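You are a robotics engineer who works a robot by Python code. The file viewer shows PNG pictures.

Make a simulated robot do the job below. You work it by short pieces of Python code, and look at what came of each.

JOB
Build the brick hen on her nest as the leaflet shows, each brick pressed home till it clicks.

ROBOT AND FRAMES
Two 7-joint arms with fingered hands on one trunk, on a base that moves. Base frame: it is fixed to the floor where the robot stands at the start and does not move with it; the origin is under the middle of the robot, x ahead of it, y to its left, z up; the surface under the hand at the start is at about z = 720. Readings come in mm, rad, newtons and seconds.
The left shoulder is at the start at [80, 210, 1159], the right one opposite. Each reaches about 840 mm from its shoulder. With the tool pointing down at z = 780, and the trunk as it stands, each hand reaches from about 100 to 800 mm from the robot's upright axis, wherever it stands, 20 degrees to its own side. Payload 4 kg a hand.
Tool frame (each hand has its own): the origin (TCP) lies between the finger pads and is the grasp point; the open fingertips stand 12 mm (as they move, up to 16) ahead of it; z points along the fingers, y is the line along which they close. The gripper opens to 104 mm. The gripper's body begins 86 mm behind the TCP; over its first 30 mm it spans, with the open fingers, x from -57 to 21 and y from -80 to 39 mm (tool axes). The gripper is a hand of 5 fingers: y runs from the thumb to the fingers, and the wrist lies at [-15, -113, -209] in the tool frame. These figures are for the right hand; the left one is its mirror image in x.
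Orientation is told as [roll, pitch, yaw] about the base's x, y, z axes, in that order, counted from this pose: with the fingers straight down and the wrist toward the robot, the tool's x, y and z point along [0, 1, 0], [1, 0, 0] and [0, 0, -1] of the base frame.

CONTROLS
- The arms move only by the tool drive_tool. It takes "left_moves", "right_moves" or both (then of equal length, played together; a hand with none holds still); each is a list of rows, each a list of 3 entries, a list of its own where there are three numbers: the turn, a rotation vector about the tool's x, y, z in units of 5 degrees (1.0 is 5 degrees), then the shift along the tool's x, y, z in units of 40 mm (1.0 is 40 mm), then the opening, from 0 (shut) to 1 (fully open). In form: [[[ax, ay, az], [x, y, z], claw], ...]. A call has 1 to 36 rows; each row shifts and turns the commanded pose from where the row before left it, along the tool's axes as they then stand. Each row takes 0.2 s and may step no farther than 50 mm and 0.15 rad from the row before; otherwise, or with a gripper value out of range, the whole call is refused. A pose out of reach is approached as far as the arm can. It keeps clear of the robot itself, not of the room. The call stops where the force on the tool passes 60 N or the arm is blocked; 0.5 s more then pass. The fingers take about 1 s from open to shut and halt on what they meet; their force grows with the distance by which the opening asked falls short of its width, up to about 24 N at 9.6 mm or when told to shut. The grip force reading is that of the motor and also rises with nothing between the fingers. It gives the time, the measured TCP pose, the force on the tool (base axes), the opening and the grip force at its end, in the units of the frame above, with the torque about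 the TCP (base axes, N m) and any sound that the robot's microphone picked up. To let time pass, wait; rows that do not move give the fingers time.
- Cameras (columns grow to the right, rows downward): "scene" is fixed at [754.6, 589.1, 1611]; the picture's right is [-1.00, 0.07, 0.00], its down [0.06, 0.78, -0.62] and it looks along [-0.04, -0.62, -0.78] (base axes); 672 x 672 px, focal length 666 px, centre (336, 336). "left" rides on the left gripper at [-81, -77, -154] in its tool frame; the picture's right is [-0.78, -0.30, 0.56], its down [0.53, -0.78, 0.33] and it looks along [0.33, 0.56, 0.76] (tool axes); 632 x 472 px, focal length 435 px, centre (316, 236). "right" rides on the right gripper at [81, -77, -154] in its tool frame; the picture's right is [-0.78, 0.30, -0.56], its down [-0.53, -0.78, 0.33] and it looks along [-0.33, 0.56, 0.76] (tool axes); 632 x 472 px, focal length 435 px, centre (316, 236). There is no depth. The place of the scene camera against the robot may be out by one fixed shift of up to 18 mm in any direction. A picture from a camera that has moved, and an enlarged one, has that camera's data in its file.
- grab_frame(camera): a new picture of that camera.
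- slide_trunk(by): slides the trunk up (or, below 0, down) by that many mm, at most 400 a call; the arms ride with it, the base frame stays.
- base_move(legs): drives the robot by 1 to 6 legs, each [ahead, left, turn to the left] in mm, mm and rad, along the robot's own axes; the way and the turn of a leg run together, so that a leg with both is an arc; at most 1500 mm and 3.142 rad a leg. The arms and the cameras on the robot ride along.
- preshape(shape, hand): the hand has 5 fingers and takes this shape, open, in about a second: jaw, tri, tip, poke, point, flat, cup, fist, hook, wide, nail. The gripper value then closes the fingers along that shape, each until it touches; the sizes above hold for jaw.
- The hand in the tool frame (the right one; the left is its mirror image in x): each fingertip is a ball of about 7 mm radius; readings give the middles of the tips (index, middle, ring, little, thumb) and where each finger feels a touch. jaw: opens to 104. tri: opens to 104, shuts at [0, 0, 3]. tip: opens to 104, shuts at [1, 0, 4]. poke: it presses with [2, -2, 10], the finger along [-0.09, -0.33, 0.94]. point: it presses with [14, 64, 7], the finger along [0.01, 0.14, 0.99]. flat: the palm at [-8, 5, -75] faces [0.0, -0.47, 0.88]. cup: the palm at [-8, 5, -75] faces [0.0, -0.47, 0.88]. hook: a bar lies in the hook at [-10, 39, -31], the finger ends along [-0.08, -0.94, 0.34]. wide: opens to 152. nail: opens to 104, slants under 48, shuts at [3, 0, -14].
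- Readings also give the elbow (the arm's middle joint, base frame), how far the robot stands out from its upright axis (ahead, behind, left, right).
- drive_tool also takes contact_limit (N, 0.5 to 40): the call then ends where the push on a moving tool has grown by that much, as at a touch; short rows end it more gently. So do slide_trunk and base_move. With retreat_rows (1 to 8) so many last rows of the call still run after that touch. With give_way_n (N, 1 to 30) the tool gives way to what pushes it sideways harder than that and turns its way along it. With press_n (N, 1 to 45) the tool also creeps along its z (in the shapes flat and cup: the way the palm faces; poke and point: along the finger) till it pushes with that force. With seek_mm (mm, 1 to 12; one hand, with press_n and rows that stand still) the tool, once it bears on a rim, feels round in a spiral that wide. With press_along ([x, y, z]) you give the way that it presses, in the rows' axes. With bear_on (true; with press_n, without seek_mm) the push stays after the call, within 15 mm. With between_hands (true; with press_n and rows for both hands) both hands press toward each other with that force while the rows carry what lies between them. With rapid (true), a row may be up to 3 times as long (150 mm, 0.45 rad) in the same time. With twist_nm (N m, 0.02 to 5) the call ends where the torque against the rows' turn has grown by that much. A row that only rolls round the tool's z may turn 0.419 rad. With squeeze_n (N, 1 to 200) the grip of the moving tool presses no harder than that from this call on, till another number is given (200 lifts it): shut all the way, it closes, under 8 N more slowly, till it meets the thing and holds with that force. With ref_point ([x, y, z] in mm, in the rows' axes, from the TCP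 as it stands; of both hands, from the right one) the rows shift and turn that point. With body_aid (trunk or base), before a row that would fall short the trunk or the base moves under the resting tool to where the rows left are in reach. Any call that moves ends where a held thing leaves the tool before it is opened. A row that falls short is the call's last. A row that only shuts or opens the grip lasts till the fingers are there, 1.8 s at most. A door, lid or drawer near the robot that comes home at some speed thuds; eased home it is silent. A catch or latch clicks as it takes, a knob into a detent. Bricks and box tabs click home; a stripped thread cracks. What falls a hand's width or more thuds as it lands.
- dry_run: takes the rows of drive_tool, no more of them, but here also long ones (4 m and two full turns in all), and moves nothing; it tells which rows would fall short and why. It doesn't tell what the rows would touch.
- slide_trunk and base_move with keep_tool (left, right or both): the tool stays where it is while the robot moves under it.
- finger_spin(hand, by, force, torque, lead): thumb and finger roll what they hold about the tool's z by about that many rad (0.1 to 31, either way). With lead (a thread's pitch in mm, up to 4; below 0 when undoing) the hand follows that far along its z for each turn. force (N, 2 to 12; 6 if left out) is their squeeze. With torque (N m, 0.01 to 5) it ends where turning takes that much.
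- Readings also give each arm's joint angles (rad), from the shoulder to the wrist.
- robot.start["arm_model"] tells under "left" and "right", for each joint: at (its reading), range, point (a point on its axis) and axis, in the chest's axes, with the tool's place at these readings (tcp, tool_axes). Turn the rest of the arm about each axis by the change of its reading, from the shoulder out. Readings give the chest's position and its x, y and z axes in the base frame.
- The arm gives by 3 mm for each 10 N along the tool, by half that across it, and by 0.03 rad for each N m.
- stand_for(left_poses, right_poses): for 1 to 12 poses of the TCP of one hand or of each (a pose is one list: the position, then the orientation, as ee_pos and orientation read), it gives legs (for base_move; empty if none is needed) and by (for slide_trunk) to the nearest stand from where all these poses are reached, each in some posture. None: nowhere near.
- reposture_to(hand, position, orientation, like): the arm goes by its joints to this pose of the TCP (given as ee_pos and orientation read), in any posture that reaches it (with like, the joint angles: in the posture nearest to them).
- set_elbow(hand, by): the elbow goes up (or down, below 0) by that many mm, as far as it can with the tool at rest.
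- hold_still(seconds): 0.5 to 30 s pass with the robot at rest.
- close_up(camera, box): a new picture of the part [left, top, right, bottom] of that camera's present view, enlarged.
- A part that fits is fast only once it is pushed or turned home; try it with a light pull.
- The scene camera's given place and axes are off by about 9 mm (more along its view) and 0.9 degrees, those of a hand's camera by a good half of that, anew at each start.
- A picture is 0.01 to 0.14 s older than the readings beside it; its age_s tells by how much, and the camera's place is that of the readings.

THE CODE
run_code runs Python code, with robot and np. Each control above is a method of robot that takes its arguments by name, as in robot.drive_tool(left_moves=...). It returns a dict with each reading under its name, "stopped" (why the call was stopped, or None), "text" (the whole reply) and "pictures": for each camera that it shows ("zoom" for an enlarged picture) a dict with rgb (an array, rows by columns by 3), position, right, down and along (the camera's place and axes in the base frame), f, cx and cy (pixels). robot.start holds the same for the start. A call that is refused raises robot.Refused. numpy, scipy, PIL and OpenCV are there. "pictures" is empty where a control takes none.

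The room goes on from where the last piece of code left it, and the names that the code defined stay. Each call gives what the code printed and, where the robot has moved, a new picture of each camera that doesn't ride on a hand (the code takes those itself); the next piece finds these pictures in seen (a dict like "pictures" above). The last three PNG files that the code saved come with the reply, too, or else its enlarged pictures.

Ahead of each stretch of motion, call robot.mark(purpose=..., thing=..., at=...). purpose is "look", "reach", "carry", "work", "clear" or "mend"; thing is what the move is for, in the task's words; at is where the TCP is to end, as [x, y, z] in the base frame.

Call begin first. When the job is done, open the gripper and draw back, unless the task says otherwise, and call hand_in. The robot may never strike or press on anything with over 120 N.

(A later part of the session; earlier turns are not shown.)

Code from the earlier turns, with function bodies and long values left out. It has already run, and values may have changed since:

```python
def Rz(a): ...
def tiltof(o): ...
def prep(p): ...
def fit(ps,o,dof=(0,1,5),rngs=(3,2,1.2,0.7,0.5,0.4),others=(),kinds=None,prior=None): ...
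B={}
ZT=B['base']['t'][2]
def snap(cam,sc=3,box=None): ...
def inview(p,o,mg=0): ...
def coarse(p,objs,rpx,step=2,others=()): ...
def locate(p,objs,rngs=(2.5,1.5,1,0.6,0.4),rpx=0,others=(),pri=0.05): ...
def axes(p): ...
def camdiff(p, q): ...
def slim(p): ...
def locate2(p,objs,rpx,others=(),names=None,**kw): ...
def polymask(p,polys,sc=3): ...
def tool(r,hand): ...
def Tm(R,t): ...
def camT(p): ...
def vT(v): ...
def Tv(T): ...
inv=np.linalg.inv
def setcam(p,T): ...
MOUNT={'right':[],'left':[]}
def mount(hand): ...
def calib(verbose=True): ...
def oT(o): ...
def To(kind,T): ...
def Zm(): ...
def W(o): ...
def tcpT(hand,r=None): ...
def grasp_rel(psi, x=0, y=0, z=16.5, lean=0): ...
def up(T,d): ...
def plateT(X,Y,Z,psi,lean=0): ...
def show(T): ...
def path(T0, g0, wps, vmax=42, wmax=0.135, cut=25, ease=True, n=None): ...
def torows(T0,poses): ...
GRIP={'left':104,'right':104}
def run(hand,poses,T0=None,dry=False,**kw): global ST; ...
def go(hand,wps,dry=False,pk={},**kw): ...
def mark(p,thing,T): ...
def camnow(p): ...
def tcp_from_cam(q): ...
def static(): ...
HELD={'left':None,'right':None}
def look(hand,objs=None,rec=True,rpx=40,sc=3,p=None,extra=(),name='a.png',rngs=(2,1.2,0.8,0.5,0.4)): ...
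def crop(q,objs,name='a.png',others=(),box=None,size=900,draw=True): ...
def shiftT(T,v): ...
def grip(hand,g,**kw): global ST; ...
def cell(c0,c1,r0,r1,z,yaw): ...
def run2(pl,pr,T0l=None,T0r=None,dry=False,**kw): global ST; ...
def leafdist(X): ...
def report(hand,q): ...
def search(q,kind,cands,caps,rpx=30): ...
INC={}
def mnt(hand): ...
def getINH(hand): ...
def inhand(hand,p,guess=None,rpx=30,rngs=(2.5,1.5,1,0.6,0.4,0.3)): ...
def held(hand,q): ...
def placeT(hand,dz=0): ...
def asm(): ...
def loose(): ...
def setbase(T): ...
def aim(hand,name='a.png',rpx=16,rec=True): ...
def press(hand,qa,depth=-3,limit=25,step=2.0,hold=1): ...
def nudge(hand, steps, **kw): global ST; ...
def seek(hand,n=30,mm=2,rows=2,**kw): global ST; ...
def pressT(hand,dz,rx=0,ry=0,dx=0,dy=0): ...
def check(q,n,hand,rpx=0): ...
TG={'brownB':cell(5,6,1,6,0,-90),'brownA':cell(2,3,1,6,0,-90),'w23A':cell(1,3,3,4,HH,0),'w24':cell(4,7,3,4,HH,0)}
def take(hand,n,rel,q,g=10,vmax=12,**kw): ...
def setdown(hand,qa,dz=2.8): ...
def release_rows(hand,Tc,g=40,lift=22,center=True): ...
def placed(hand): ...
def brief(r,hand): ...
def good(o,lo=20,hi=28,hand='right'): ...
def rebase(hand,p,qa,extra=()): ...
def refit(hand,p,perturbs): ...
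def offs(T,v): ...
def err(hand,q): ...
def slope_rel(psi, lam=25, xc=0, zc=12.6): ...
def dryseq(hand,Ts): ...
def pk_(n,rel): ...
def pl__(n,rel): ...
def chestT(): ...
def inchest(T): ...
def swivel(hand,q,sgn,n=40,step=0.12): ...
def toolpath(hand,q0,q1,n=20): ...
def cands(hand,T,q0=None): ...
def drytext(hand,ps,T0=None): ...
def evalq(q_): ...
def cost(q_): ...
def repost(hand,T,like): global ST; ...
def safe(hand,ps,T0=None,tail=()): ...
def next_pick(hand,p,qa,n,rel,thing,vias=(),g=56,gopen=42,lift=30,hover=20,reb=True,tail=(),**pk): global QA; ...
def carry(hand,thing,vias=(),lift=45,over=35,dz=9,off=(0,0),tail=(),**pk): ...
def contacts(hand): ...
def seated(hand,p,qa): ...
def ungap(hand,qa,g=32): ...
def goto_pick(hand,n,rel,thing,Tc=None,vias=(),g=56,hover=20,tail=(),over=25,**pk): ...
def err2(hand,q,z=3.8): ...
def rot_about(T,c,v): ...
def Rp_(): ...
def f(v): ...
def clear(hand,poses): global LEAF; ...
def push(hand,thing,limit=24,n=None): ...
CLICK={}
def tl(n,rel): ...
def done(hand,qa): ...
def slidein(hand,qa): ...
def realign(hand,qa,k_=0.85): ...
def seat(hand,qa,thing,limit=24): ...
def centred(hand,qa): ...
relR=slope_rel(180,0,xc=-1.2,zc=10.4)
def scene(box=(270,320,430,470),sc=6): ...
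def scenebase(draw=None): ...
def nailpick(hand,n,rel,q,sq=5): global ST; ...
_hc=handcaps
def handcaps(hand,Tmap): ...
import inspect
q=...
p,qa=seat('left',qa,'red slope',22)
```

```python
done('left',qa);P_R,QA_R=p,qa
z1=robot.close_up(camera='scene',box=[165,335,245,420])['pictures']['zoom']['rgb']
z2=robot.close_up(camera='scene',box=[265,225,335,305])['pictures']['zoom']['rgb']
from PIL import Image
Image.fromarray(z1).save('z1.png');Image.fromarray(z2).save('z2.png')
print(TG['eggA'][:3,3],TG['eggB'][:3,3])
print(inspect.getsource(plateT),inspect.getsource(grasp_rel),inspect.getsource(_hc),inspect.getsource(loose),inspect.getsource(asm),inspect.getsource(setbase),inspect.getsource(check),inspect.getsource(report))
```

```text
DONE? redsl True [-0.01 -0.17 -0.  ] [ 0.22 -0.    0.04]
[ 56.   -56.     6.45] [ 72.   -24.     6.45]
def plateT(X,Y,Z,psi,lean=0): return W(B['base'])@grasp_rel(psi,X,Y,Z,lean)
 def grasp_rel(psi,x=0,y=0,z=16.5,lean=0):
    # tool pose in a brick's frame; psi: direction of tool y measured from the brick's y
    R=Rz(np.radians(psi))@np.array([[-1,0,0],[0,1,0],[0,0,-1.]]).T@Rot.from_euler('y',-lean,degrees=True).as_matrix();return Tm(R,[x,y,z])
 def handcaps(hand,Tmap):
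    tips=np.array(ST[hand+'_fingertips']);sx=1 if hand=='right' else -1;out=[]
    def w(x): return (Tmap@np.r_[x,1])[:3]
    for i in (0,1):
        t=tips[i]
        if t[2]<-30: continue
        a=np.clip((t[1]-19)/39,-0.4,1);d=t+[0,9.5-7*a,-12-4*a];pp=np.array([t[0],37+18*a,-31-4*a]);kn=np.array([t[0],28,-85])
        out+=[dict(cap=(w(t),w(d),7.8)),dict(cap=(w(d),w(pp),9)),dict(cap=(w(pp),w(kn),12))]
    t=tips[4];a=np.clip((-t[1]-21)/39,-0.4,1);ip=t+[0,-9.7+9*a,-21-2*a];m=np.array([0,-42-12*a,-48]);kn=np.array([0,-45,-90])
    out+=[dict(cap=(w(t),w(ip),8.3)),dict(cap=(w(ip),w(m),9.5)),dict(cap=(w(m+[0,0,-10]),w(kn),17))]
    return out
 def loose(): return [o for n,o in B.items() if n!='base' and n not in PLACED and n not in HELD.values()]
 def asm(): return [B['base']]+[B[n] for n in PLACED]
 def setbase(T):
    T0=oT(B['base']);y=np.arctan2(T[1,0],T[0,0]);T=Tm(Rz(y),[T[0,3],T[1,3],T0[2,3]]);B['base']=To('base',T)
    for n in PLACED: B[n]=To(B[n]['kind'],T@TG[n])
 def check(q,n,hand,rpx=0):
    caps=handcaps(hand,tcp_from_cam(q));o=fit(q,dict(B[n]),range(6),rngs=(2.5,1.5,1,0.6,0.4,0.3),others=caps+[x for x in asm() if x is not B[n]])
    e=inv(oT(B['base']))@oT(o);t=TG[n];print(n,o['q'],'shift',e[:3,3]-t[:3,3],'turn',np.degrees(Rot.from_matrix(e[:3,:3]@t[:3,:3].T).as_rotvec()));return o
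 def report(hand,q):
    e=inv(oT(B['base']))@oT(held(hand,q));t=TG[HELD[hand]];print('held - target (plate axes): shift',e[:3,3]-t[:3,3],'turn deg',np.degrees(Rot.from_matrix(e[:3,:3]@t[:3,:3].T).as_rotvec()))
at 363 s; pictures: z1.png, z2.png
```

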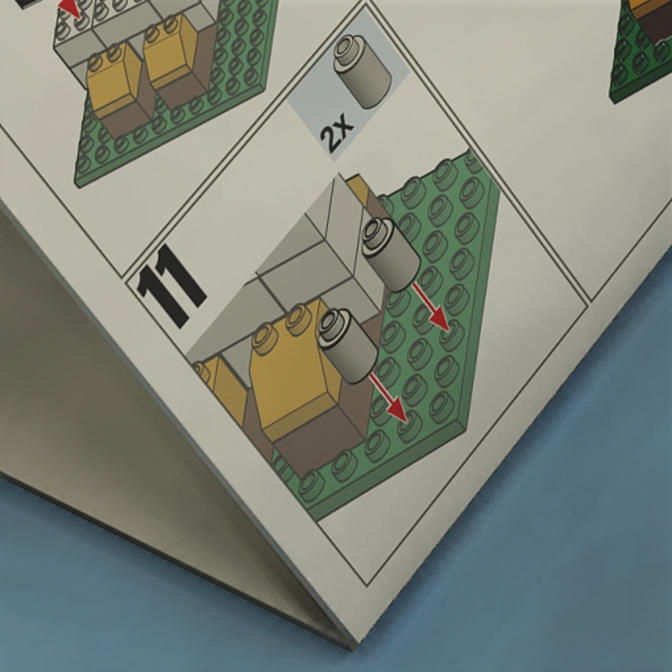

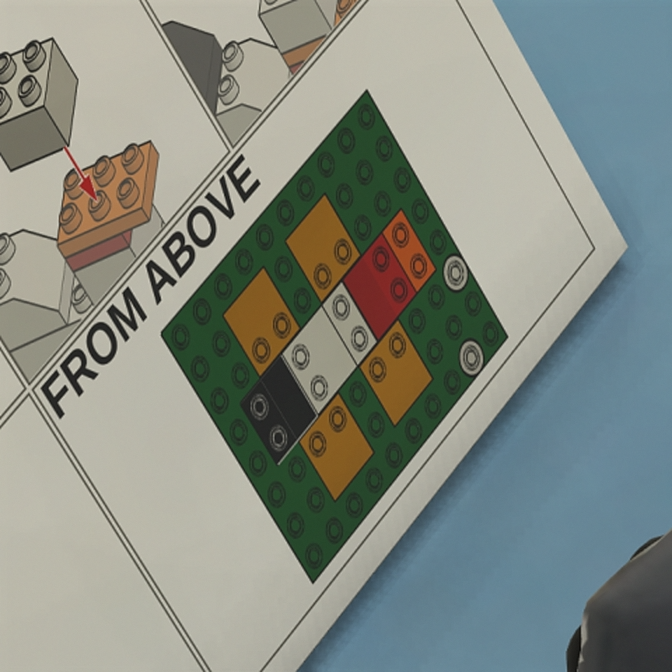

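```python
TG['eggA'],TG['eggB']=TG['eggB'].copy(),TG['eggA'].copy()
def handpts(hand,g=16):
    sx=1 if hand=='right' else -1;h=g/2+7;P=[]
    def seg(a,b,r):
        for u in np.linspace(0,1,8): P.append([*(np.array(a)*(1-u)+np.array(b)*u),r])
    a=np.clip((h-19)/39,-0.4,1)
    seg([1,h,4],[3,h+10,-9],7.8);seg([3,h+10,-9],[6,37+18*a,-31],9.5);seg([6,37+18*a,-31],[10,28,-85],13)
    seg([0,-h,3],[0,-h-11,-18],8.5);seg([0,-h-11,-18],[0,-42-12*a,-48],10);seg([0,-42-12*a,-58],[0,-45,-90],20)
    for x,z in((-9,-48),(-26,-56),(-44,-62)):
        seg([x,-6,z],[x,18,z+12],9);seg([x,18,z+12],[x,38,z-2],10);seg([x,38,z-2],[x,28,-90],12)
    for x in np.linspace(-58,24,8):
        for y in np.linspace(-80,41,12):
            for z in (-72,-86,-100,-115,-129): 
                if z>-80 and not(-60<y<35 and -52<x): continue
                P.append([x,y,z,1])
    seg([-15,-30,-130],[-15,-113,-209],48);seg([81,-77,-154],[50,-80,-170],30)
    P=np.array(P);P[:,0]*=sx;return P
HEN=[((-64,-16,0),(48,16,68.3)),((-64,-16,0),(-32,16,107)),((16,-16,0),(48,16,139)),((16,-16,89.6),(64,16,100.3)),((0,-48,0),(32,48,49)),((-48,-48,0),(-16,48,49))]
def henclear(hand,T,g=16,extra=()):
    P=handpts(hand,g);Tp=inv(W(B['base']))@T;Q=P[:,:3]@Tp[:3,:3].T+Tp[:3,3];out=[]
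    for lo,hi in HEN+list(extra):
        d=np.linalg.norm(np.maximum(0,np.maximum(np.array(lo)-Q,Q-np.array(hi))),axis=1)-P[:,3];out.append(d.min())
    return np.round(out,0)
def eggrel(hand,psi,lam,h=15.0):
    return shiftT(grasp_rel(psi,0,0,h,-lam),[-0.5 if hand=='right' else 0.5,0,-3.6])
def eggT(hand,X,Y,Z,psi,lam,h=15.0): return W(B['base'])@Tm(np.eye(3),[X,Y,Z])@eggrel(hand,psi,lam,h)
EG=[((64.3,-31.7,0),(79.7,-16.3,30))]
for psi in (10,0,-15,-30,-45):
    for lam in (15,20,25): print('R',psi,lam,henclear('right',eggT('right',72,-24,6.45,psi,lam)),henclear('right',eggT('right',72,-24,16,psi,lam),30).min())
for psi in (-45,-60,-75,-90):
    for lam in (15,20,25): print('L',psi,lam,henclear('left',eggT('left',56,-56,6.45,psi,lam),extra=EG),henclear('left',eggT('left',56,-56,6.45,psi,lam),30,extra=EG))
```

```text
R 10 15 [ 8. 88.  8. -1. 25. 73.] -3.0
R 10 20 [11. 91. 11.  5. 28. 76.] 2.0
R 10 25 [13. 93. 13. 11. 29. 77.] 7.0
R 0 15 [15. 95. 15.  4. 31. 79.] 3.0
R 0 20 [16. 96. 16. 10. 32. 80.] 8.0
R 0 25 [16. 96. 16. 16. 32. 80.] 12.0
R -15 15 [20. 94. 20.  6. 28. 76.] 11.0
R -15 20 [19. 95. 19. 13. 28. 76.] 16.0
R -15 25 [19. 95. 19. 20. 28. 76.] 20.0
R -30 15 [19. 79. 19.  8. 22. 70.] 13.0
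R -30 20 [19. 90. 19. 15. 24. 72.] 17.0
R -30 25 [19. 91. 19. 21. 25. 73.] 21.0
R -45 15 [15. 68. 15.  8. 15. 59.] 11.0
R -45 20 [15. 77. 15. 14. 17. 63.] 13.0
R -45 25 [15. 87. 15. 21. 18. 66.] 14.0
L -45 15 [  8.  58.  -4. -11.  14.  55.   2.] [  8.  58.  -4. -11.  16.  52.  -2.]
L -45 20 [12. 67.  1. -7. 14. 55.  2.] [12. 67.  1. -7. 16. 52. -2.]
L -45 25 [17. 74.  7. -1. 14. 55.  3.] [17. 74.  7. -1. 16. 52. -1.]
L -60 15 [10. 47.  1. -7. 10. 48.  7.] [10. 47.  1. -7. 11. 44.  6.]
L -60 20 [15. 56.  6. -1. 10. 49.  8.] [15. 56.  6. -1. 11. 46.  6.]
L -60 25 [20. 66. 12.  5. 10. 51.  9.] [20. 66. 12.  5. 11. 47.  6.]
L -75 15 [15. 32.  4. -1.  6. 39. 13.] [15. 32.  4. -1.  5. 36. 11.]
L -75 20 [20. 41. 11.  3.  6. 42. 13.] [20. 41. 11.  3.  5. 38. 11.]
L -75 25 [24. 50. 17.  9.  7. 44. 13.] [24. 50. 17.  9.  5. 39. 11.]
L -90 15 [20. 18.  5.  3.  2. 31. 17.] [20. 18.  5.  3. -1. 29. 17.]
L -90 20 [25. 25. 12.  9.  3. 32. 17.] [25. 25. 12.  9. -1. 30. 17.]
L -90 25 [29. 32. 18. 14.  3. 34. 17.] [29. 32. 18. 14. -0. 31. 17.]
at 363 s; pictures: none, as the robot has not moved
```

```python
for n in ('eggA','eggB'): B[n]=To('egg',Tm(B['base']['R'],B[n]['t']))
relEB=eggrel('left',-40,27);relEA=eggrel('right',30,20)
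TG['eggB'][:3,:3]=Rz(np.radians(-32));TG['eggA'][:3,:3]=Rz(np.radians(-45))
print(show(pk_('eggB',relEB)),show(pl__('eggB',relEB)),henclear('left',pl__('eggB',relEB),extra=EG))
print(show(pk_('eggA',relEA)),show(pl__('eggA',relEA)),henclear('right',pl__('eggA',relEA)))
def dr(hand,Ts):
    T0=tcpT(hand);rows=torows(T0,[(T,30) for T in Ts]);print(robot.dry_run(**{hand+'_moves':rows})['text'])
Tl=tcpT('left')
dr('left',[up(Tl,35),plateT(-80,-45,170,-12),up(pk_('eggB',relEB),70),pk_('eggB',relEB),up(pk_('eggB',relEB),50),offs(pl__('eggB',relEB),[-150,-75,55]),offs(pl__('eggB',relEB),[0,-25,35]),pl__('eggB',relEB),up(pl__('eggB',relEB),-8)])
dr('right',[plateT(50,-150,120,25),up(pk_('eggA',relEA),60),pk_('eggA',relEA),up(pk_('eggA',relEA),50),offs(pl__('eggA',relEA),[-40,-100,55]),offs(pl__('eggA',relEA),[20,-20,35]),pl__('eggA',relEA),up(pl__('eggA',relEA),-8)])
```

```text
XYZ [-366.4  -85.9   18.4] psi -40.0 ztilt [-19.9  16.7] XYZ [ 56.4 -57.1  24.9] psi -72.0 ztilt [-8.  24.7] [25. 57. 18. 10.  7. 46. 12.]
XYZ [-119.1  -90.3   18.2] psi 30.0 ztilt [-17.   -9.8] XYZ [ 73.6 -24.4  24.7] psi -15.0 ztilt [-18.9   5.1] [19. 95. 19. 13. 28. 76.]
every row is in reach
left fingertips at the last pose, as now bent (base frame): [[609.0, -23.0, 727.0], [623.0, -30.0, 736.0], [617.0, -3.0, 805.0], [626.0, -6.0, 815.0], [633.0, 9.0, 732.0]]
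right hand would fall short: row 2, 4 (row 2: the arm would meet the other arm; short by 41.0 mm and 0.087 rad; another posture of the arm reaches the last pose; with body_aid the robot looks for a place from which the rows are in reach)
right fingertips at the last pose, as now bent (base frame): [[648.0, -74.0, 749.0], [613.0, -56.0, 778.0], [597.0, -63.0, 779.0], [585.0, -69.0, 781.0], [617.0, -23.0, 750.0]]
at 363 s; pictures: scene
```

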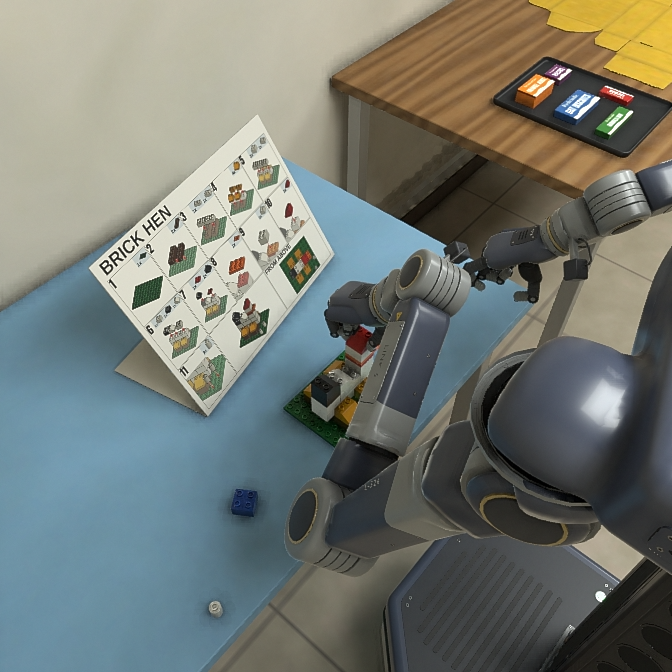

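```python
Tv1=plateT(-70,-35,172,-10,-5)
q=next_pick('left',P_R,QA_R,'eggB',relEB,'egg',vias=[Tv1],g=80,gopen=42,lift=36,hover=26,reb=False)
scenebase('b.png')
```

```text
rows 17 leaflet 187 XYZ [-366.4  -85.9   18.4] psi -40.0 ztilt [-19.9  16.7]
t 368.9 left F [ 0.  -0.3 -0.3] w 79.0 gf 0.1
    XYZ [-369.5  -88.5   43.1] psi -40.0 ztilt [-20.1  16.2] q [ 1.86  1.51 -2.44  1.94 -0.03 -0.12  0.53]
err tool [ 0.   -4.02  1.46] [ 0.5  -0.19  0.26]
fit [('b22', 265, 270), ('egg', 86, 93)]
vs predicted [ 0.37 -1.52 -0.7  -0.43 -0.05 -1.5 ]
tcp by picture: XYZ [-368.7  -87.    43. ] psi -39.9 ztilt [-20.1  16.2]
scene: plate moved [-1.62 -0.53  0.    0.    0.   -0.05] [(1087, 1175, 0.031)] from start [ 4.79 -7.33  0.  ] -0.2543306842856623
at 369 s; pictures: scene, a.png, b.png
```

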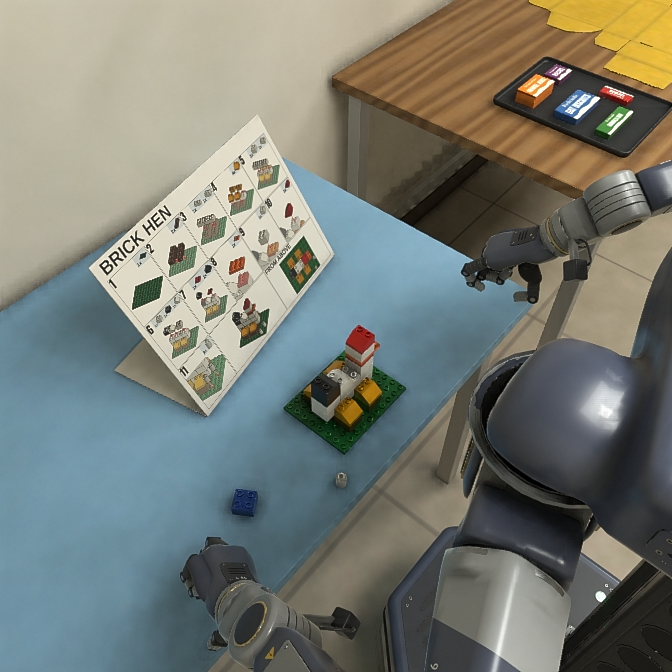

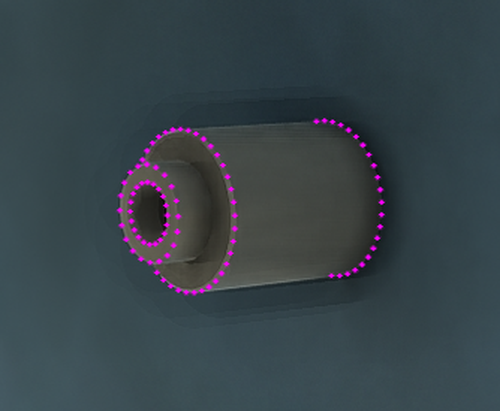

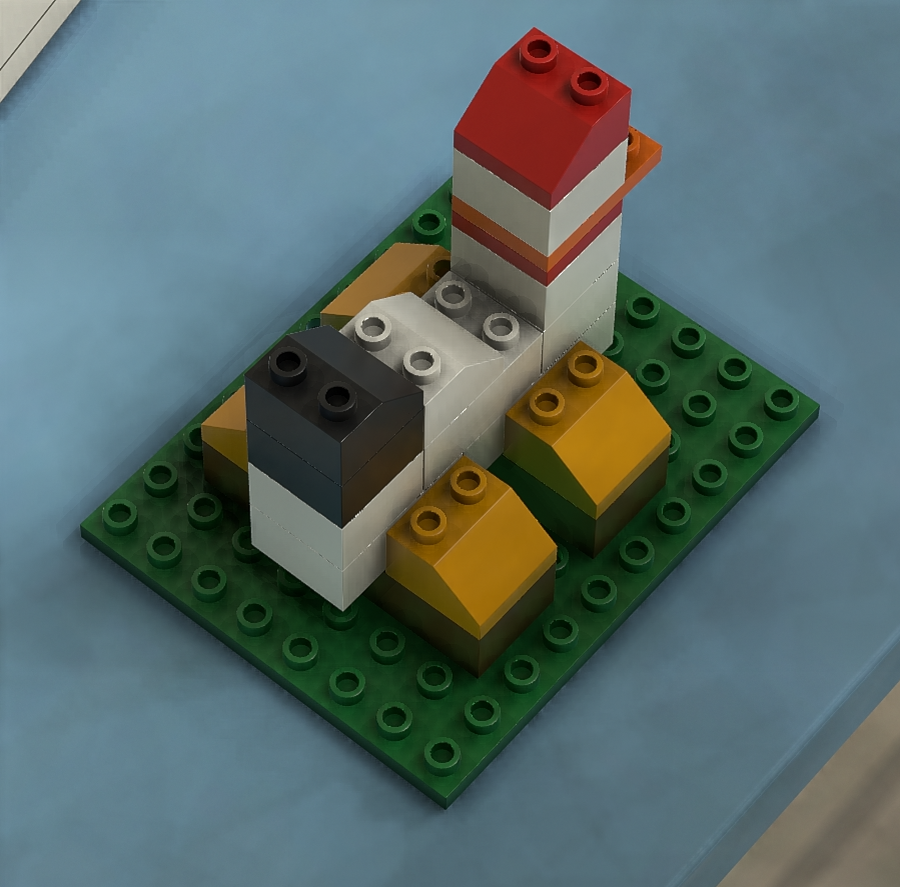

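```python
Tg=pk_('eggA',relEA)
dr('right',[plateT(50,-150,110,25,-10),up(Tg,50),Tg,up(Tg,45),offs(pl__('eggA',relEA),[-40,-100,50]),offs(pl__('eggA',relEA),[20,-20,30]),pl__('eggA',relEA),up(pl__('eggA',relEA),-8)])
T0=tcpT('right');ps=path(T0,104,[(plateT(40,-150,105,26,-12),50),(up(Tg,42),32),(up(Tg,20),32)],cut=18)
print(min(henclear('right',T,g).min() for T,g in ps));safe('right',ps,None,[Tg])
mark('reach','egg',Tg)
r=robot.preshape(shape='tip',hand='right');ST=r;GRIP['right']=104
r=run('right',ps);print(r['right_fingertips'])
p,q=look('right',objs=loose());crop(q,[B['eggA']],others=handcaps('right',tcp_from_cam(q)),size=500)
o=fit(q,dict(B['eggA']),(0,1),rngs=(1.5,1,0.6,0.4),others=handcaps('right',tcp_from_cam(q)));print(o['q'],o['t']-B['eggA']['t'])
```

```text
every row is in reach
right fingertips at the last pose, as now bent (base frame): [[650.0, -72.0, 750.0], [615.0, -55.0, 778.0], [598.0, -61.0, 779.0], [586.0, -68.0, 782.0], [619.0, -22.0, 751.0]]
0.0
t 373.1 right F [-0.1  0.2  1.2] w 31.3 gf 0.0
    XYZ [-117.7  -86.2   37.2] psi 29.8 ztilt [-16.9  -9.6] q [ 0.26  0.48 -1.49  1.68  0.22 -1.02  0.93]
err tool [-1.8   3.38  0.39] [-0.19 -0.19  0.21]
[[0.4, 23.8, 4.4], [-8.5, -3.8, -46.9], [-24.9, -6.8, -55.2], [-36.3, -8.7, -61.7], [0.0, -24.1, 2.7]]
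fit [('b22', 244, 278), ('egg', 69, 83), ('egg', 80, 93)]
vs predicted [ 1.16 -0.45 -0.55 -0.47  0.37  0.62]
tcp by picture: XYZ [-117.5  -86.    38.1] psi 29.7 ztilt [-16.9  -9.5]
[(71, 84, 0.034)] [-0.    0.01  0.  ]
at 373 s; pictures: scene, a.png
```

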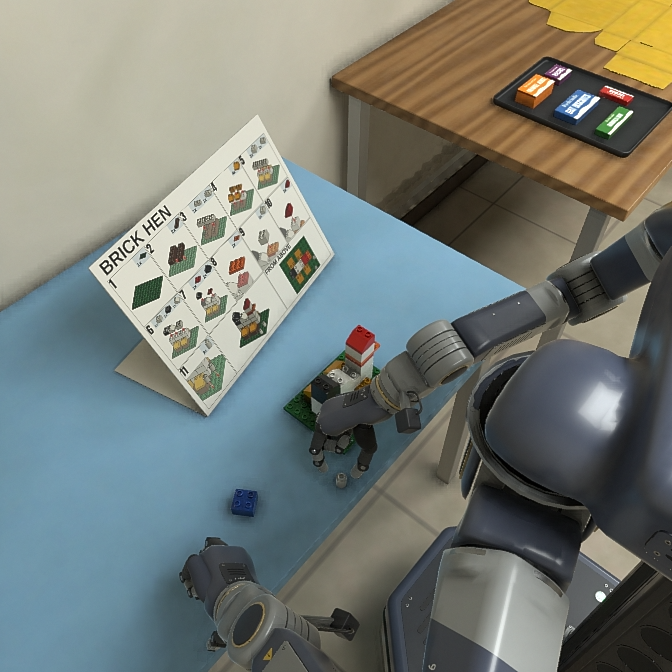

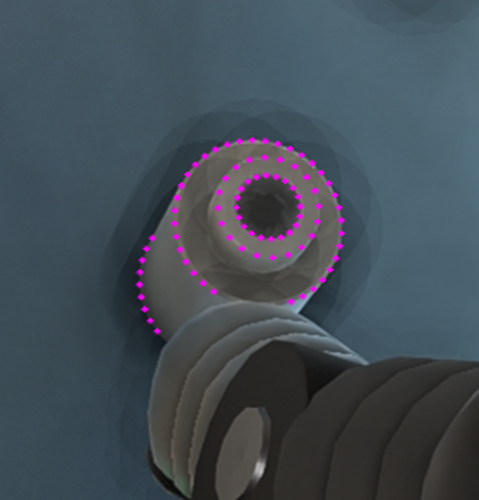

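```python
for T,g in ps: print(show(T),round(g),henclear('right',T,g))
print('pick',henclear('right',Tg,32),'now',henclear('right',tcpT('right'),32))
ps_=scenebase('b.png')
Image.fromarray(p['rgb']).save('z1.png') if 'rgb' in p else print(p.keys())
```

```text
XYZ [ 213.3 -119.8  130.5] psi 20.4 ztilt [-0.9 -0.4] 98 [153. 217. 137. 127. 171. 214.]
XYZ [ 172.8 -126.8  124.5] psi 21.7 ztilt [-3.3 -1.5] 87 [122. 181. 105.  97. 136. 177.]
XYZ [ 132.3 -133.9  118.6] psi 23.0 ztilt [-5.6 -2.5] 76 [100. 148.  82.  77. 106. 143.]
XYZ [  91.8 -140.9  112.6] psi 24.3 ztilt [-7.9 -3.7] 64 [ 90. 121.  74.  74.  85. 113.]
XYZ [  51.3 -147.8  106.5] psi 25.6 ztilt [-10.1  -4.9] 53 [ 95. 103.  73.  85.  81.  93.]
XYZ [  12.9 -139.6   97.2] psi 26.7 ztilt [-11.8  -6. ] 47 [86. 79. 53. 68. 71. 71.]
XYZ [ -24.6 -125.2   86.5] psi 27.7 ztilt [-13.4  -7.1] 43 [71. 56. 36. 48. 67. 55.]
XYZ [ -62.1 -110.9   75.8] psi 28.6 ztilt [-14.8  -8.2] 38 [52. 25. 32. 47. 58. 47.]
XYZ [-99.6 -96.6  65.1] psi 29.6 ztilt [-16.3  -9.3] 34 [34.  5. 50. 63. 66. 40.]
XYZ [-116.7  -90.    50.1] psi 30.0 ztilt [-16.9  -9.8] 32 [21.  3. 53. 67. 67. 33.]
XYZ [-117.3  -89.8   38.1] psi 30.0 ztilt [-17.   -9.8] 32 [13.  0. 51. 63. 61. 25.]
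pick [ 5. -1. 50. 56. 48. 13.] now [11. -1. 49. 62. 60. 24.]
scene: plate moved [-0.01  0.01  0.    0.    0.   -0.01] [(538, 1181, 0.092)] from start [ 4.8  -7.33  0.  ] -0.259423266850888
at 373 s; pictures: b.png, z1.png
```

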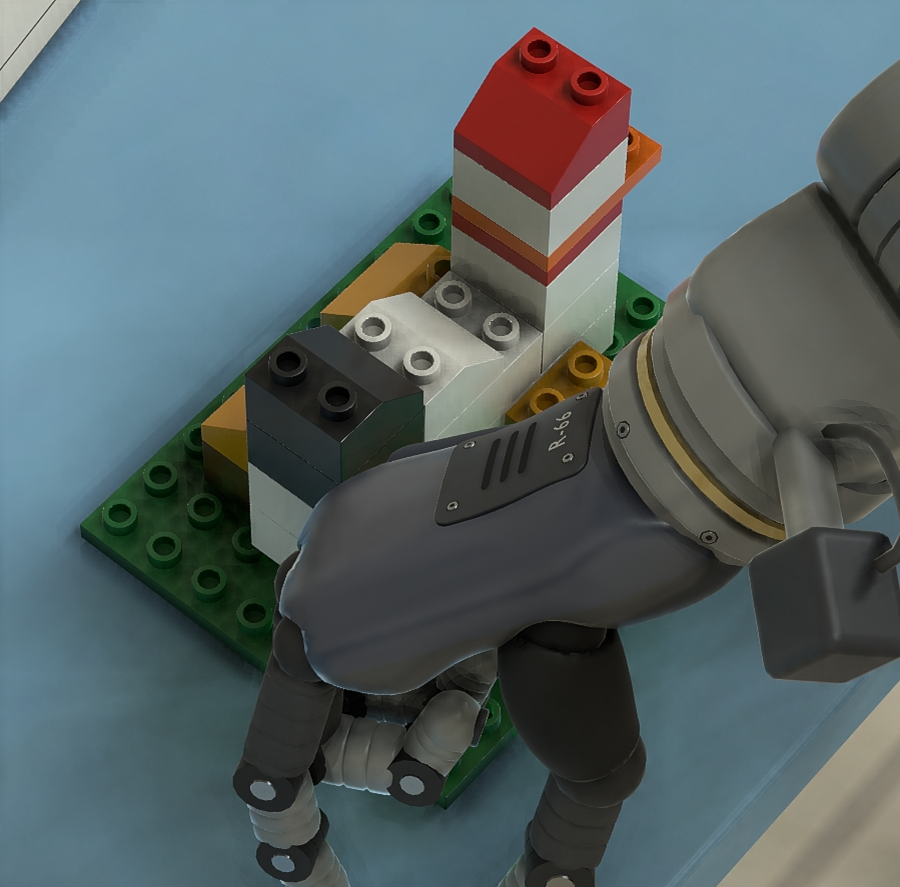

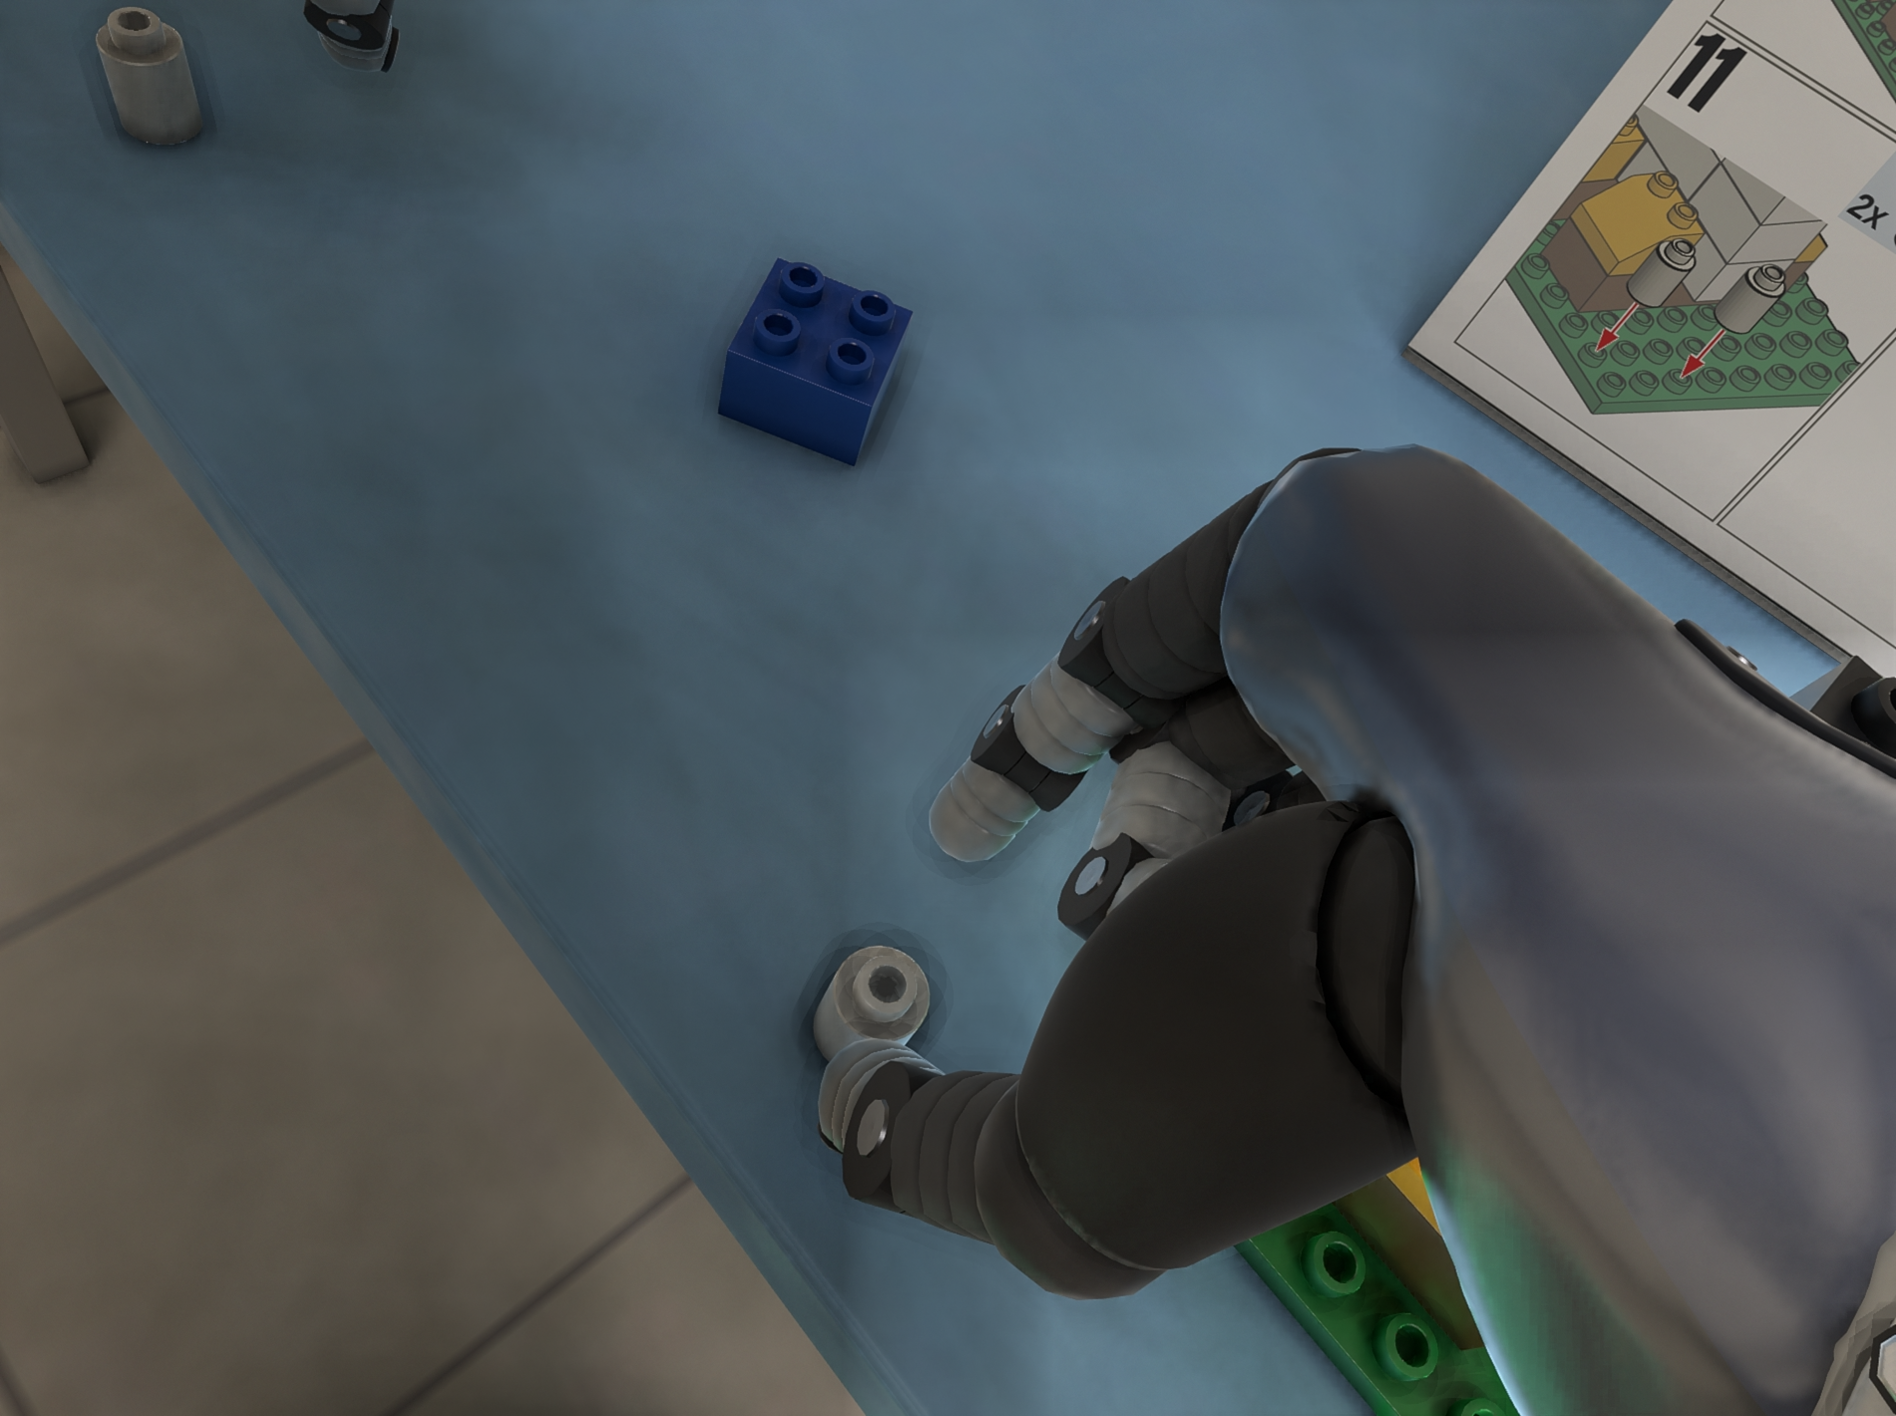

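```python
for psi in (20,10,5,0,-5):
    T=pk_('eggA',eggrel('right',psi,20));print(psi,henclear('right',T,32),henclear('right',up(T,15),32),drytext('right',path(tcpT('right'),32,[(T,32)]))[:60])
```

```text
20 [ 6.  2. 51. 55. 50. 11.] [ 9.  4. 51. 60. 59. 17.] every row is in reach
10 [14. 14. 45. 49. 48.  7.] [16. 14. 45. 54. 56. 16.] every row is in reach
5 [19. 19. 45. 49. 46.  5.] [21. 19. 45. 53. 53. 17.] every row is in reach
0 [25. 25. 47. 51. 44.  4.] [26. 25. 47. 55. 50. 18.] every row is in reach
-5 [29. 29. 52. 55. 42.  6.] [31. 29. 52. 58. 48. 19.] every row is in reach
at 373 s; pictures: scene
```

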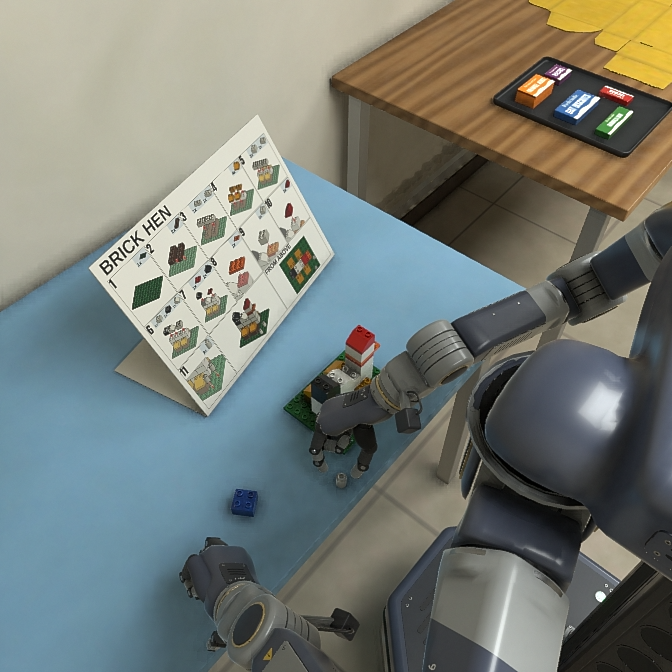

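```python
relEA=eggrel('right',0,20);TG['eggA'][:3,:3]=Rz(np.radians(-15));Tg=pk_('eggA',relEA);mark('reach','egg',Tg)
Tc=Zm()@tcp_from_cam(q)
r=run('right',path(Tc,32,[(up(Tg,6),28)],wmax=0.13),T0=Tc);assert not r['stopped'];print(r['right_fingertips'])
p,q=look('right',objs=loose());crop(q,[B['eggA']],others=handcaps('right',tcp_from_cam(q)),size=500)
o=fit(q,dict(B['eggA']),(0,1),rngs=(1.5,1,0.6,0.4),others=handcaps('right',tcp_from_cam(q)));print(o['q'],o['t']-B['eggA']['t'])
Ti=inv(W(B['eggA']))@Zm()@tcp_from_cam(q);print([(Ti@np.r_[ST['right_fingertips'][i],1])[:3].round(1) for i in (0,4)])
```

```text
t 374.7 right F [ 0.4  0.1 -0.9] w 30.0 gf 0.2
    XYZ [-116.8  -92.2   23.1] psi 0.2 ztilt [-19.8  -0.3] q [-0.04  0.32 -1.32  1.64 -0.28 -1.29  1.53]
err tool [-0.73 -1.46  0.97] [ 0.27  0.21 -0.07]
[[0.5, 21.5, 3.4], [-8.5, -3.8, -46.9], [-24.9, -6.8, -55.2], [-36.9, -8.7, -62.0], [-0.9, -22.6, 3.2]]
fit [('b22', 235, 253), ('egg', 86, 101)]
vs predicted [-0.45 -1.06  0.37  0.4   0.55  0.29]
tcp by picture: XYZ [-117.4  -91.8   24.1] psi 0.1 ztilt [-19.8  -0.2]
[(84, 99, 0.04)] [-0.01 -0.    0.  ]
[array([-0.3, 20.4, 21. ]), array([  1.1, -23.7,  20.8])]
at 375 s; pictures: scene, a.png
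```

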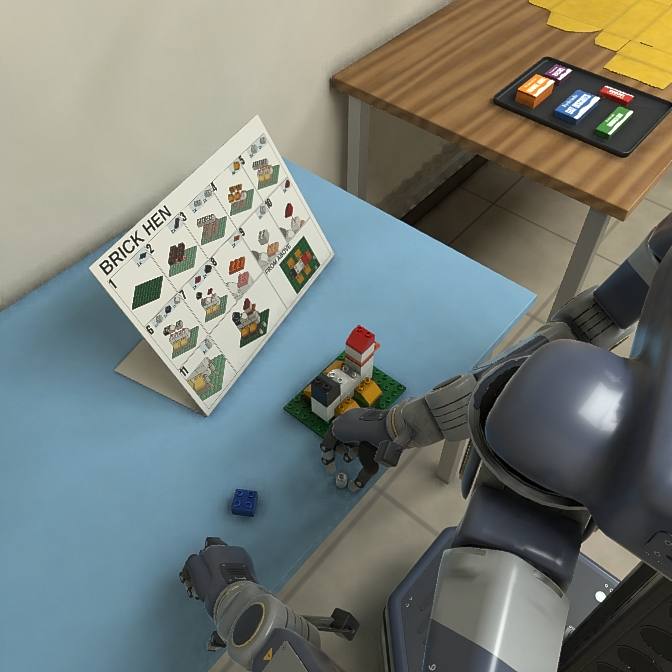

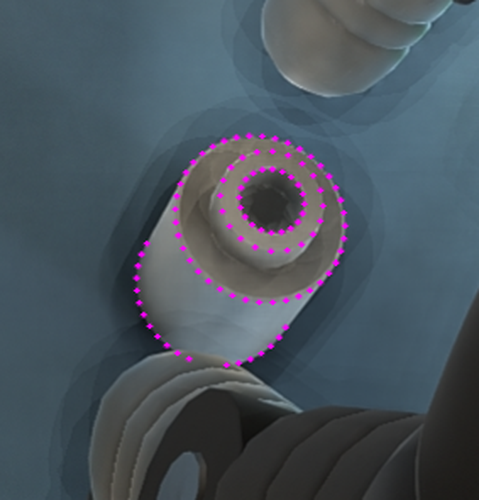

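```python
_inhand=inhand
def inhand(hand,p,guess=None,rpx=30,rngs=(2.5,1.5,1,0.6,0.4,0.3)):
    n=HELD[hand]
    if B[n]['kind']!='egg': return _inhand(hand,p,guess,rpx,rngs)
    q=camnow(p);prep(p);q['im']=p['im'];Tc=tcp_from_cam(q);caps=handcaps(hand,Tc);g0=getINH(hand) if guess is None else guess
    o=To('egg',Tc@g0)
    s,qq=coarse(q,[o],12,step=1,others=caps);dep=(o['t']-q['position'])@q['along'];o['t']=o['t']+(s[0]*q['right']+s[1]*q['down'])*dep/q['f']
    o=fit(q,o,range(5),rngs=rngs,others=caps);INC[hand]=inv(camT(q))@oT(o);Tn=getINH(hand)
    print('in hand',o['q'],'at',Tn[:3,3],'change',Tv(inv(g0)@Tn)*[1,1,1,.191,.191,.191])
    return q,o,caps
def tipsin(hand): Ti=inv(getINH(hand));print('tips in egg',[(Ti@np.r_[ST[hand+'_fingertips'][i],1])[:3].round(1).tolist() for i in (0,4)])
r=nudge('right',[(-0.2,0.9,-3.5),(-0.2,0.5,-2.7)])
r=grip('right',0,squeeze_n=7.5);print(r['right_fingertips']);HELD['right']='eggA'
p=snap('right');MOUNT['right'].append(inv(tcpT('right'))@camT(p))
q,o,caps=inhand('right',p,guess=inv(relEA));crop(q,[o],others=caps,size=600,name='b.png');print('tilt',tiltof(o),'z',o['t'][2]-ZT);tipsin('right')
```

```text
t 375.3 right F [ 0.5 -0.1 -0.4] w 30.0 gf 0.1
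    XYZ [-117.8  -92.5   18.7] psi 0.4 ztilt [-19.7  -0.4] q [-0.04  0.31 -1.32  1.62 -0.28 -1.27  1.53]
force plate axes [-0.27  0.43 -0.4 ]
t 376.6 right F [-0.8  0.2  0.9] w 14.5 gf 7.3 | right_mean force [-0.11, 0.2, 0.03] | right_touch [[-0.5, 6.6, 2.8], None, None, None, [-0.2, -7.3, 3.8]]
    XYZ [-117.8  -92.5   18.8] psi 0.4 ztilt [-19.7  -0.4] q [-0.04  0.31 -1.32  1.62 -0.28 -1.27  1.53]
[[1.5, 12.1, 4.3], [-9.7, -3.6, -48.3], [-24.9, -6.4, -57.5], [-36.2, -7.9, -63.2], [-0.6, -13.5, 3.2]]
in hand [(62, 70, 0.025)] at [-5.08 -0.57 16.35] change [ 0.88 -0.57  1.11 -0.05 -0.22 -0.  ]
tilt [ 0.13 -0.2 ] z 0.1093839783158046
tips in egg [[-2.0, 12.7, 13.6], [0.3, -12.9, 13.9]]
at 377 s; pictures: scene, b.png
```

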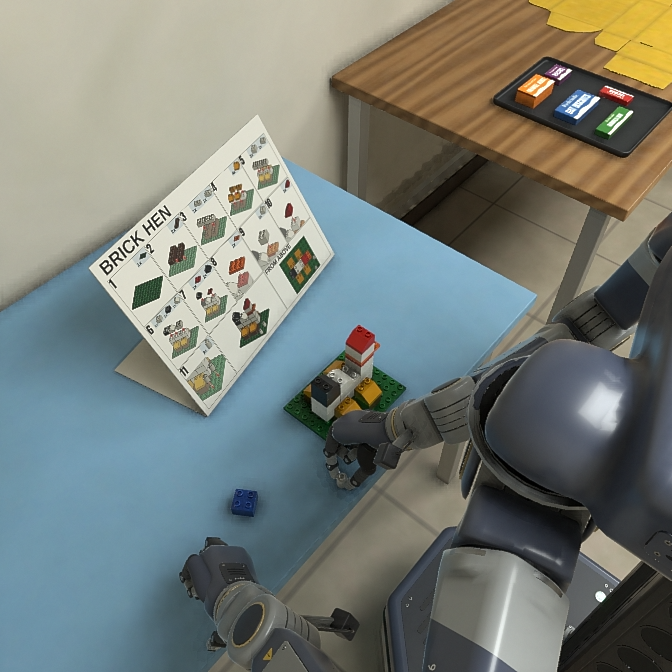

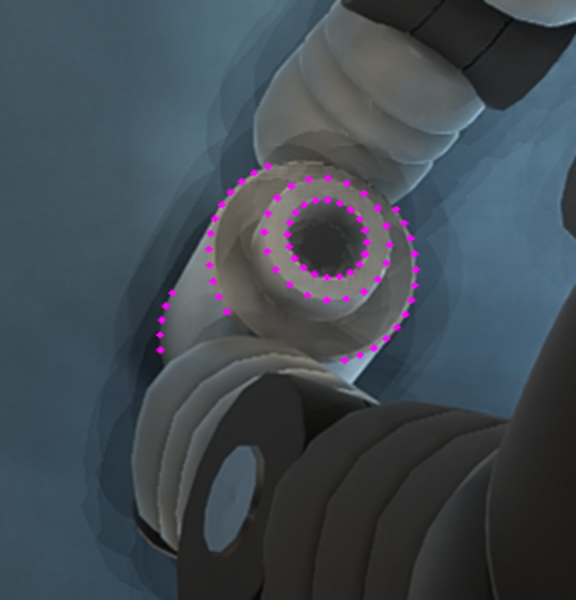

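```python
T0=tcpT('right');P0=placeT('right')
ps=path(T0,0,[(offs(T0,[8,-14,26]),0),(offs(P0,[-75,-108,36]),0),(offs(P0,[16,-48,30]),0),(offs(P0,[3,-4,19]),0),(offs(P0,[0,0,8]),0)],cut=16,vmax=36)
for T,g in ps: print(show(T),henclear('right',T))
assert min(henclear('right',T).min() for T,g in ps[1:])>8
safe('right',ps,None,[P0]);mark('carry','egg',P0)
r=run('right',ps,squeeze_n=12);assert not r['stopped']
p,qa=aim('right');print(err2('right',qa,8));tipsin('right')
```

```text
XYZ [-113.5  -99.9   32.6] psi 0.4 ztilt [-19.7  -0.4] [34. 33. 51. 58. 47. 19.]
XYZ [ -92.  -110.6   47.2] psi -2.2 ztilt [-19.7   0.5] [50. 45. 57. 60. 46. 39.]
XYZ [ -60.4 -118.    51.5] psi -6.7 ztilt [-19.6   2.2] [56. 55. 60. 60. 50. 36.]
XYZ [ -28.9 -125.4   55.9] psi -11.2 ztilt [-19.4   3.8] [65. 64. 66. 66. 48. 45.]
XYZ [   1.9 -128.    59. ] psi -14.8 ztilt [-19.1   5.1] [69. 80. 66. 66. 50. 55.]
XYZ [  29.3 -111.    57.5] psi -15.0 ztilt [-19.1   5.2] [53. 85. 49. 49. 34. 58.]
XYZ [ 56.6 -93.1  55.7] psi -15.0 ztilt [-19.1   5.2] [40. 99. 37. 32. 32. 72.]
XYZ [ 82.7 -74.7  53.7] psi -15.0 ztilt [-19.1   5.2] [ 45. 116.  42.  29.  46.  93.]
XYZ [ 81.7 -46.9  47.4] psi -15.0 ztilt [-19.1   5.2] [ 31. 109.  31.  21.  38.  85.]
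XYZ [ 75.5 -28.3  39. ] psi -15.0 ztilt [-19.1   5.2] [21. 97. 21. 16. 30. 78.]
XYZ [ 73.  -23.7  31.6] psi -15.0 ztilt [-19.1   5.2] [19. 94. 19. 14. 28. 76.]
t 379.3 right F [-0.3  0.9 -0.8] w 13.0 gf 12.1 | right_touch [[1.0, 8.4, 2.9], None, None, None, [0.8, -7.7, 3.3]]
    XYZ [ 75.  -21.1  31.5] psi -15.0 ztilt [-19.1   5. ] q [ 0.15 -0.2  -0.6   1.92 -0.29 -1.04  0.81]
err tool [-1.18  3.04 -0.41] [ 0.16 -0.06  0.04]
in hand [(66, 73, 0.026)] at [-4.24 -0.11 16.24] change [-0.75  0.46  0.41  0.12  0.4   0.  ]
fit [('base', 551, 625), ('b26', 59, 88), ('b26', 62, 76), ('b23', 23, 26), ('b24', 65, 66), ('slope', 14, 16), ('slope', 161, 178), ('slope', 177, 214), ('b23', 114, 146), ('b22', 11, 23), ('b22', 37, 52), ('b22', 25, 33), ('b22', 36, 52), ('slope', 184, 211), ('slope', 13, 47), ('p22', 23, 38), ('p23', 96, 149), ('b22', 36, 52), ('slope', 175, 190)]
vs predicted [-1.18  0.73 -0.25 -0.01  0.5  -0.26]
tcp by picture: XYZ [ 74.5 -21.8  30.6] psi -15.1 ztilt [-19.    5.1]
held - target (plate axes): shift [0.94 2.47 7.47] turn deg [ 0.11  0.2  -0.14]
(array([0.84, 2.27, 8.  ]), array([ 0.11,  0.2 , -0.14]))
tips in egg [[-1.3, 12.2, 13.2], [1.2, -13.6, 13.8]]
at 379 s; pictures: scene, a.png
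```

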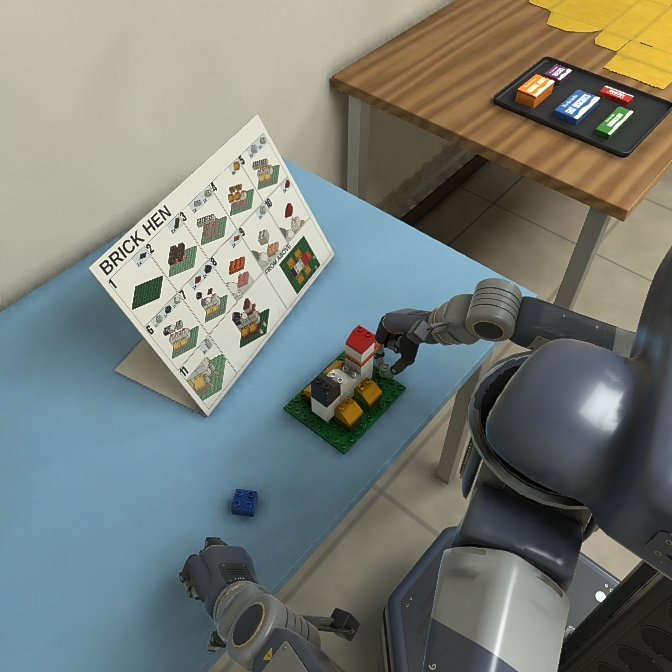

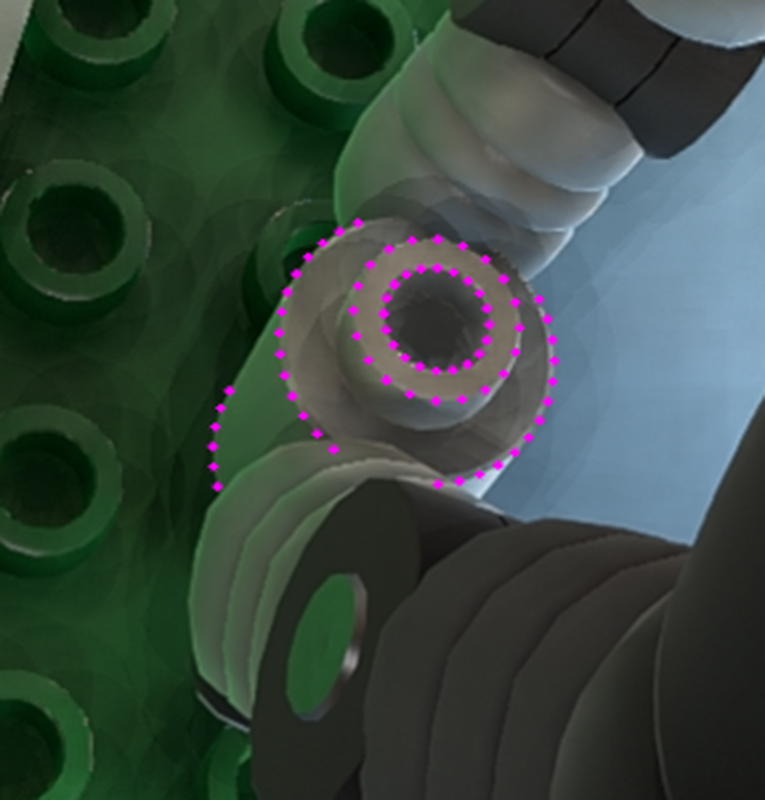

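```python
setdown('right',qa,dz=3.4);p,qa=aim('right');print('err2',err2('right',qa));tipsin('right')
```

```text
t 380.7 right F [ 0.5 -0.4  2. ] w 13.0 gf 11.6 | right_touch [[0.5, 7.5, 3.3], None, None, None, [2.4, -8.0, 3.0]]
    XYZ [ 72.9 -24.8  27.3] psi -15.0 ztilt [-19.    5.2] q [ 0.15 -0.22 -0.6   1.91 -0.3  -1.02  0.82]
err tool [ 0.65 -0.7  -0.58] [-0.19  0.34 -0.03]
in hand [(59, 68, 0.037)] at [-4.02 -0.12 15.89] change [-0.09  0.01  0.4   0.07 -1.25 -0.  ]
fit [('base', 552, 619), ('b26', 79, 89), ('b26', 68, 83), ('b23', 23, 28), ('b24', 63, 66), ('slope', 14, 17), ('slope', 165, 189), ('slope', 178, 214), ('b23', 129, 150), ('b22', 13, 25), ('b22', 44, 52), ('b22', 27, 35), ('b22', 36, 52), ('slope', 181, 210), ('slope', 17, 51), ('p22', 20, 38), ('p23', 101, 148), ('b22', 36, 52), ('slope', 175, 190)]
vs predicted [-0.12 -1.06  0.51  0.39  0.65  0.12]
tcp by picture: XYZ [ 72.5 -24.8  27.5] psi -15.1 ztilt [-19.    5.3]
held - target (plate axes): shift [-1.14 -0.4   4.73] turn deg [ 0.09 -0.96 -0.15]
err2 (array([-0.96, -0.05,  3.8 ]), array([ 0.09, -0.96, -0.15]))
tips in egg [[-1.0, 12.2, 12.8], [-0.0, -12.8, 14.0]]
at 381 s; pictures: scene, a.png
```

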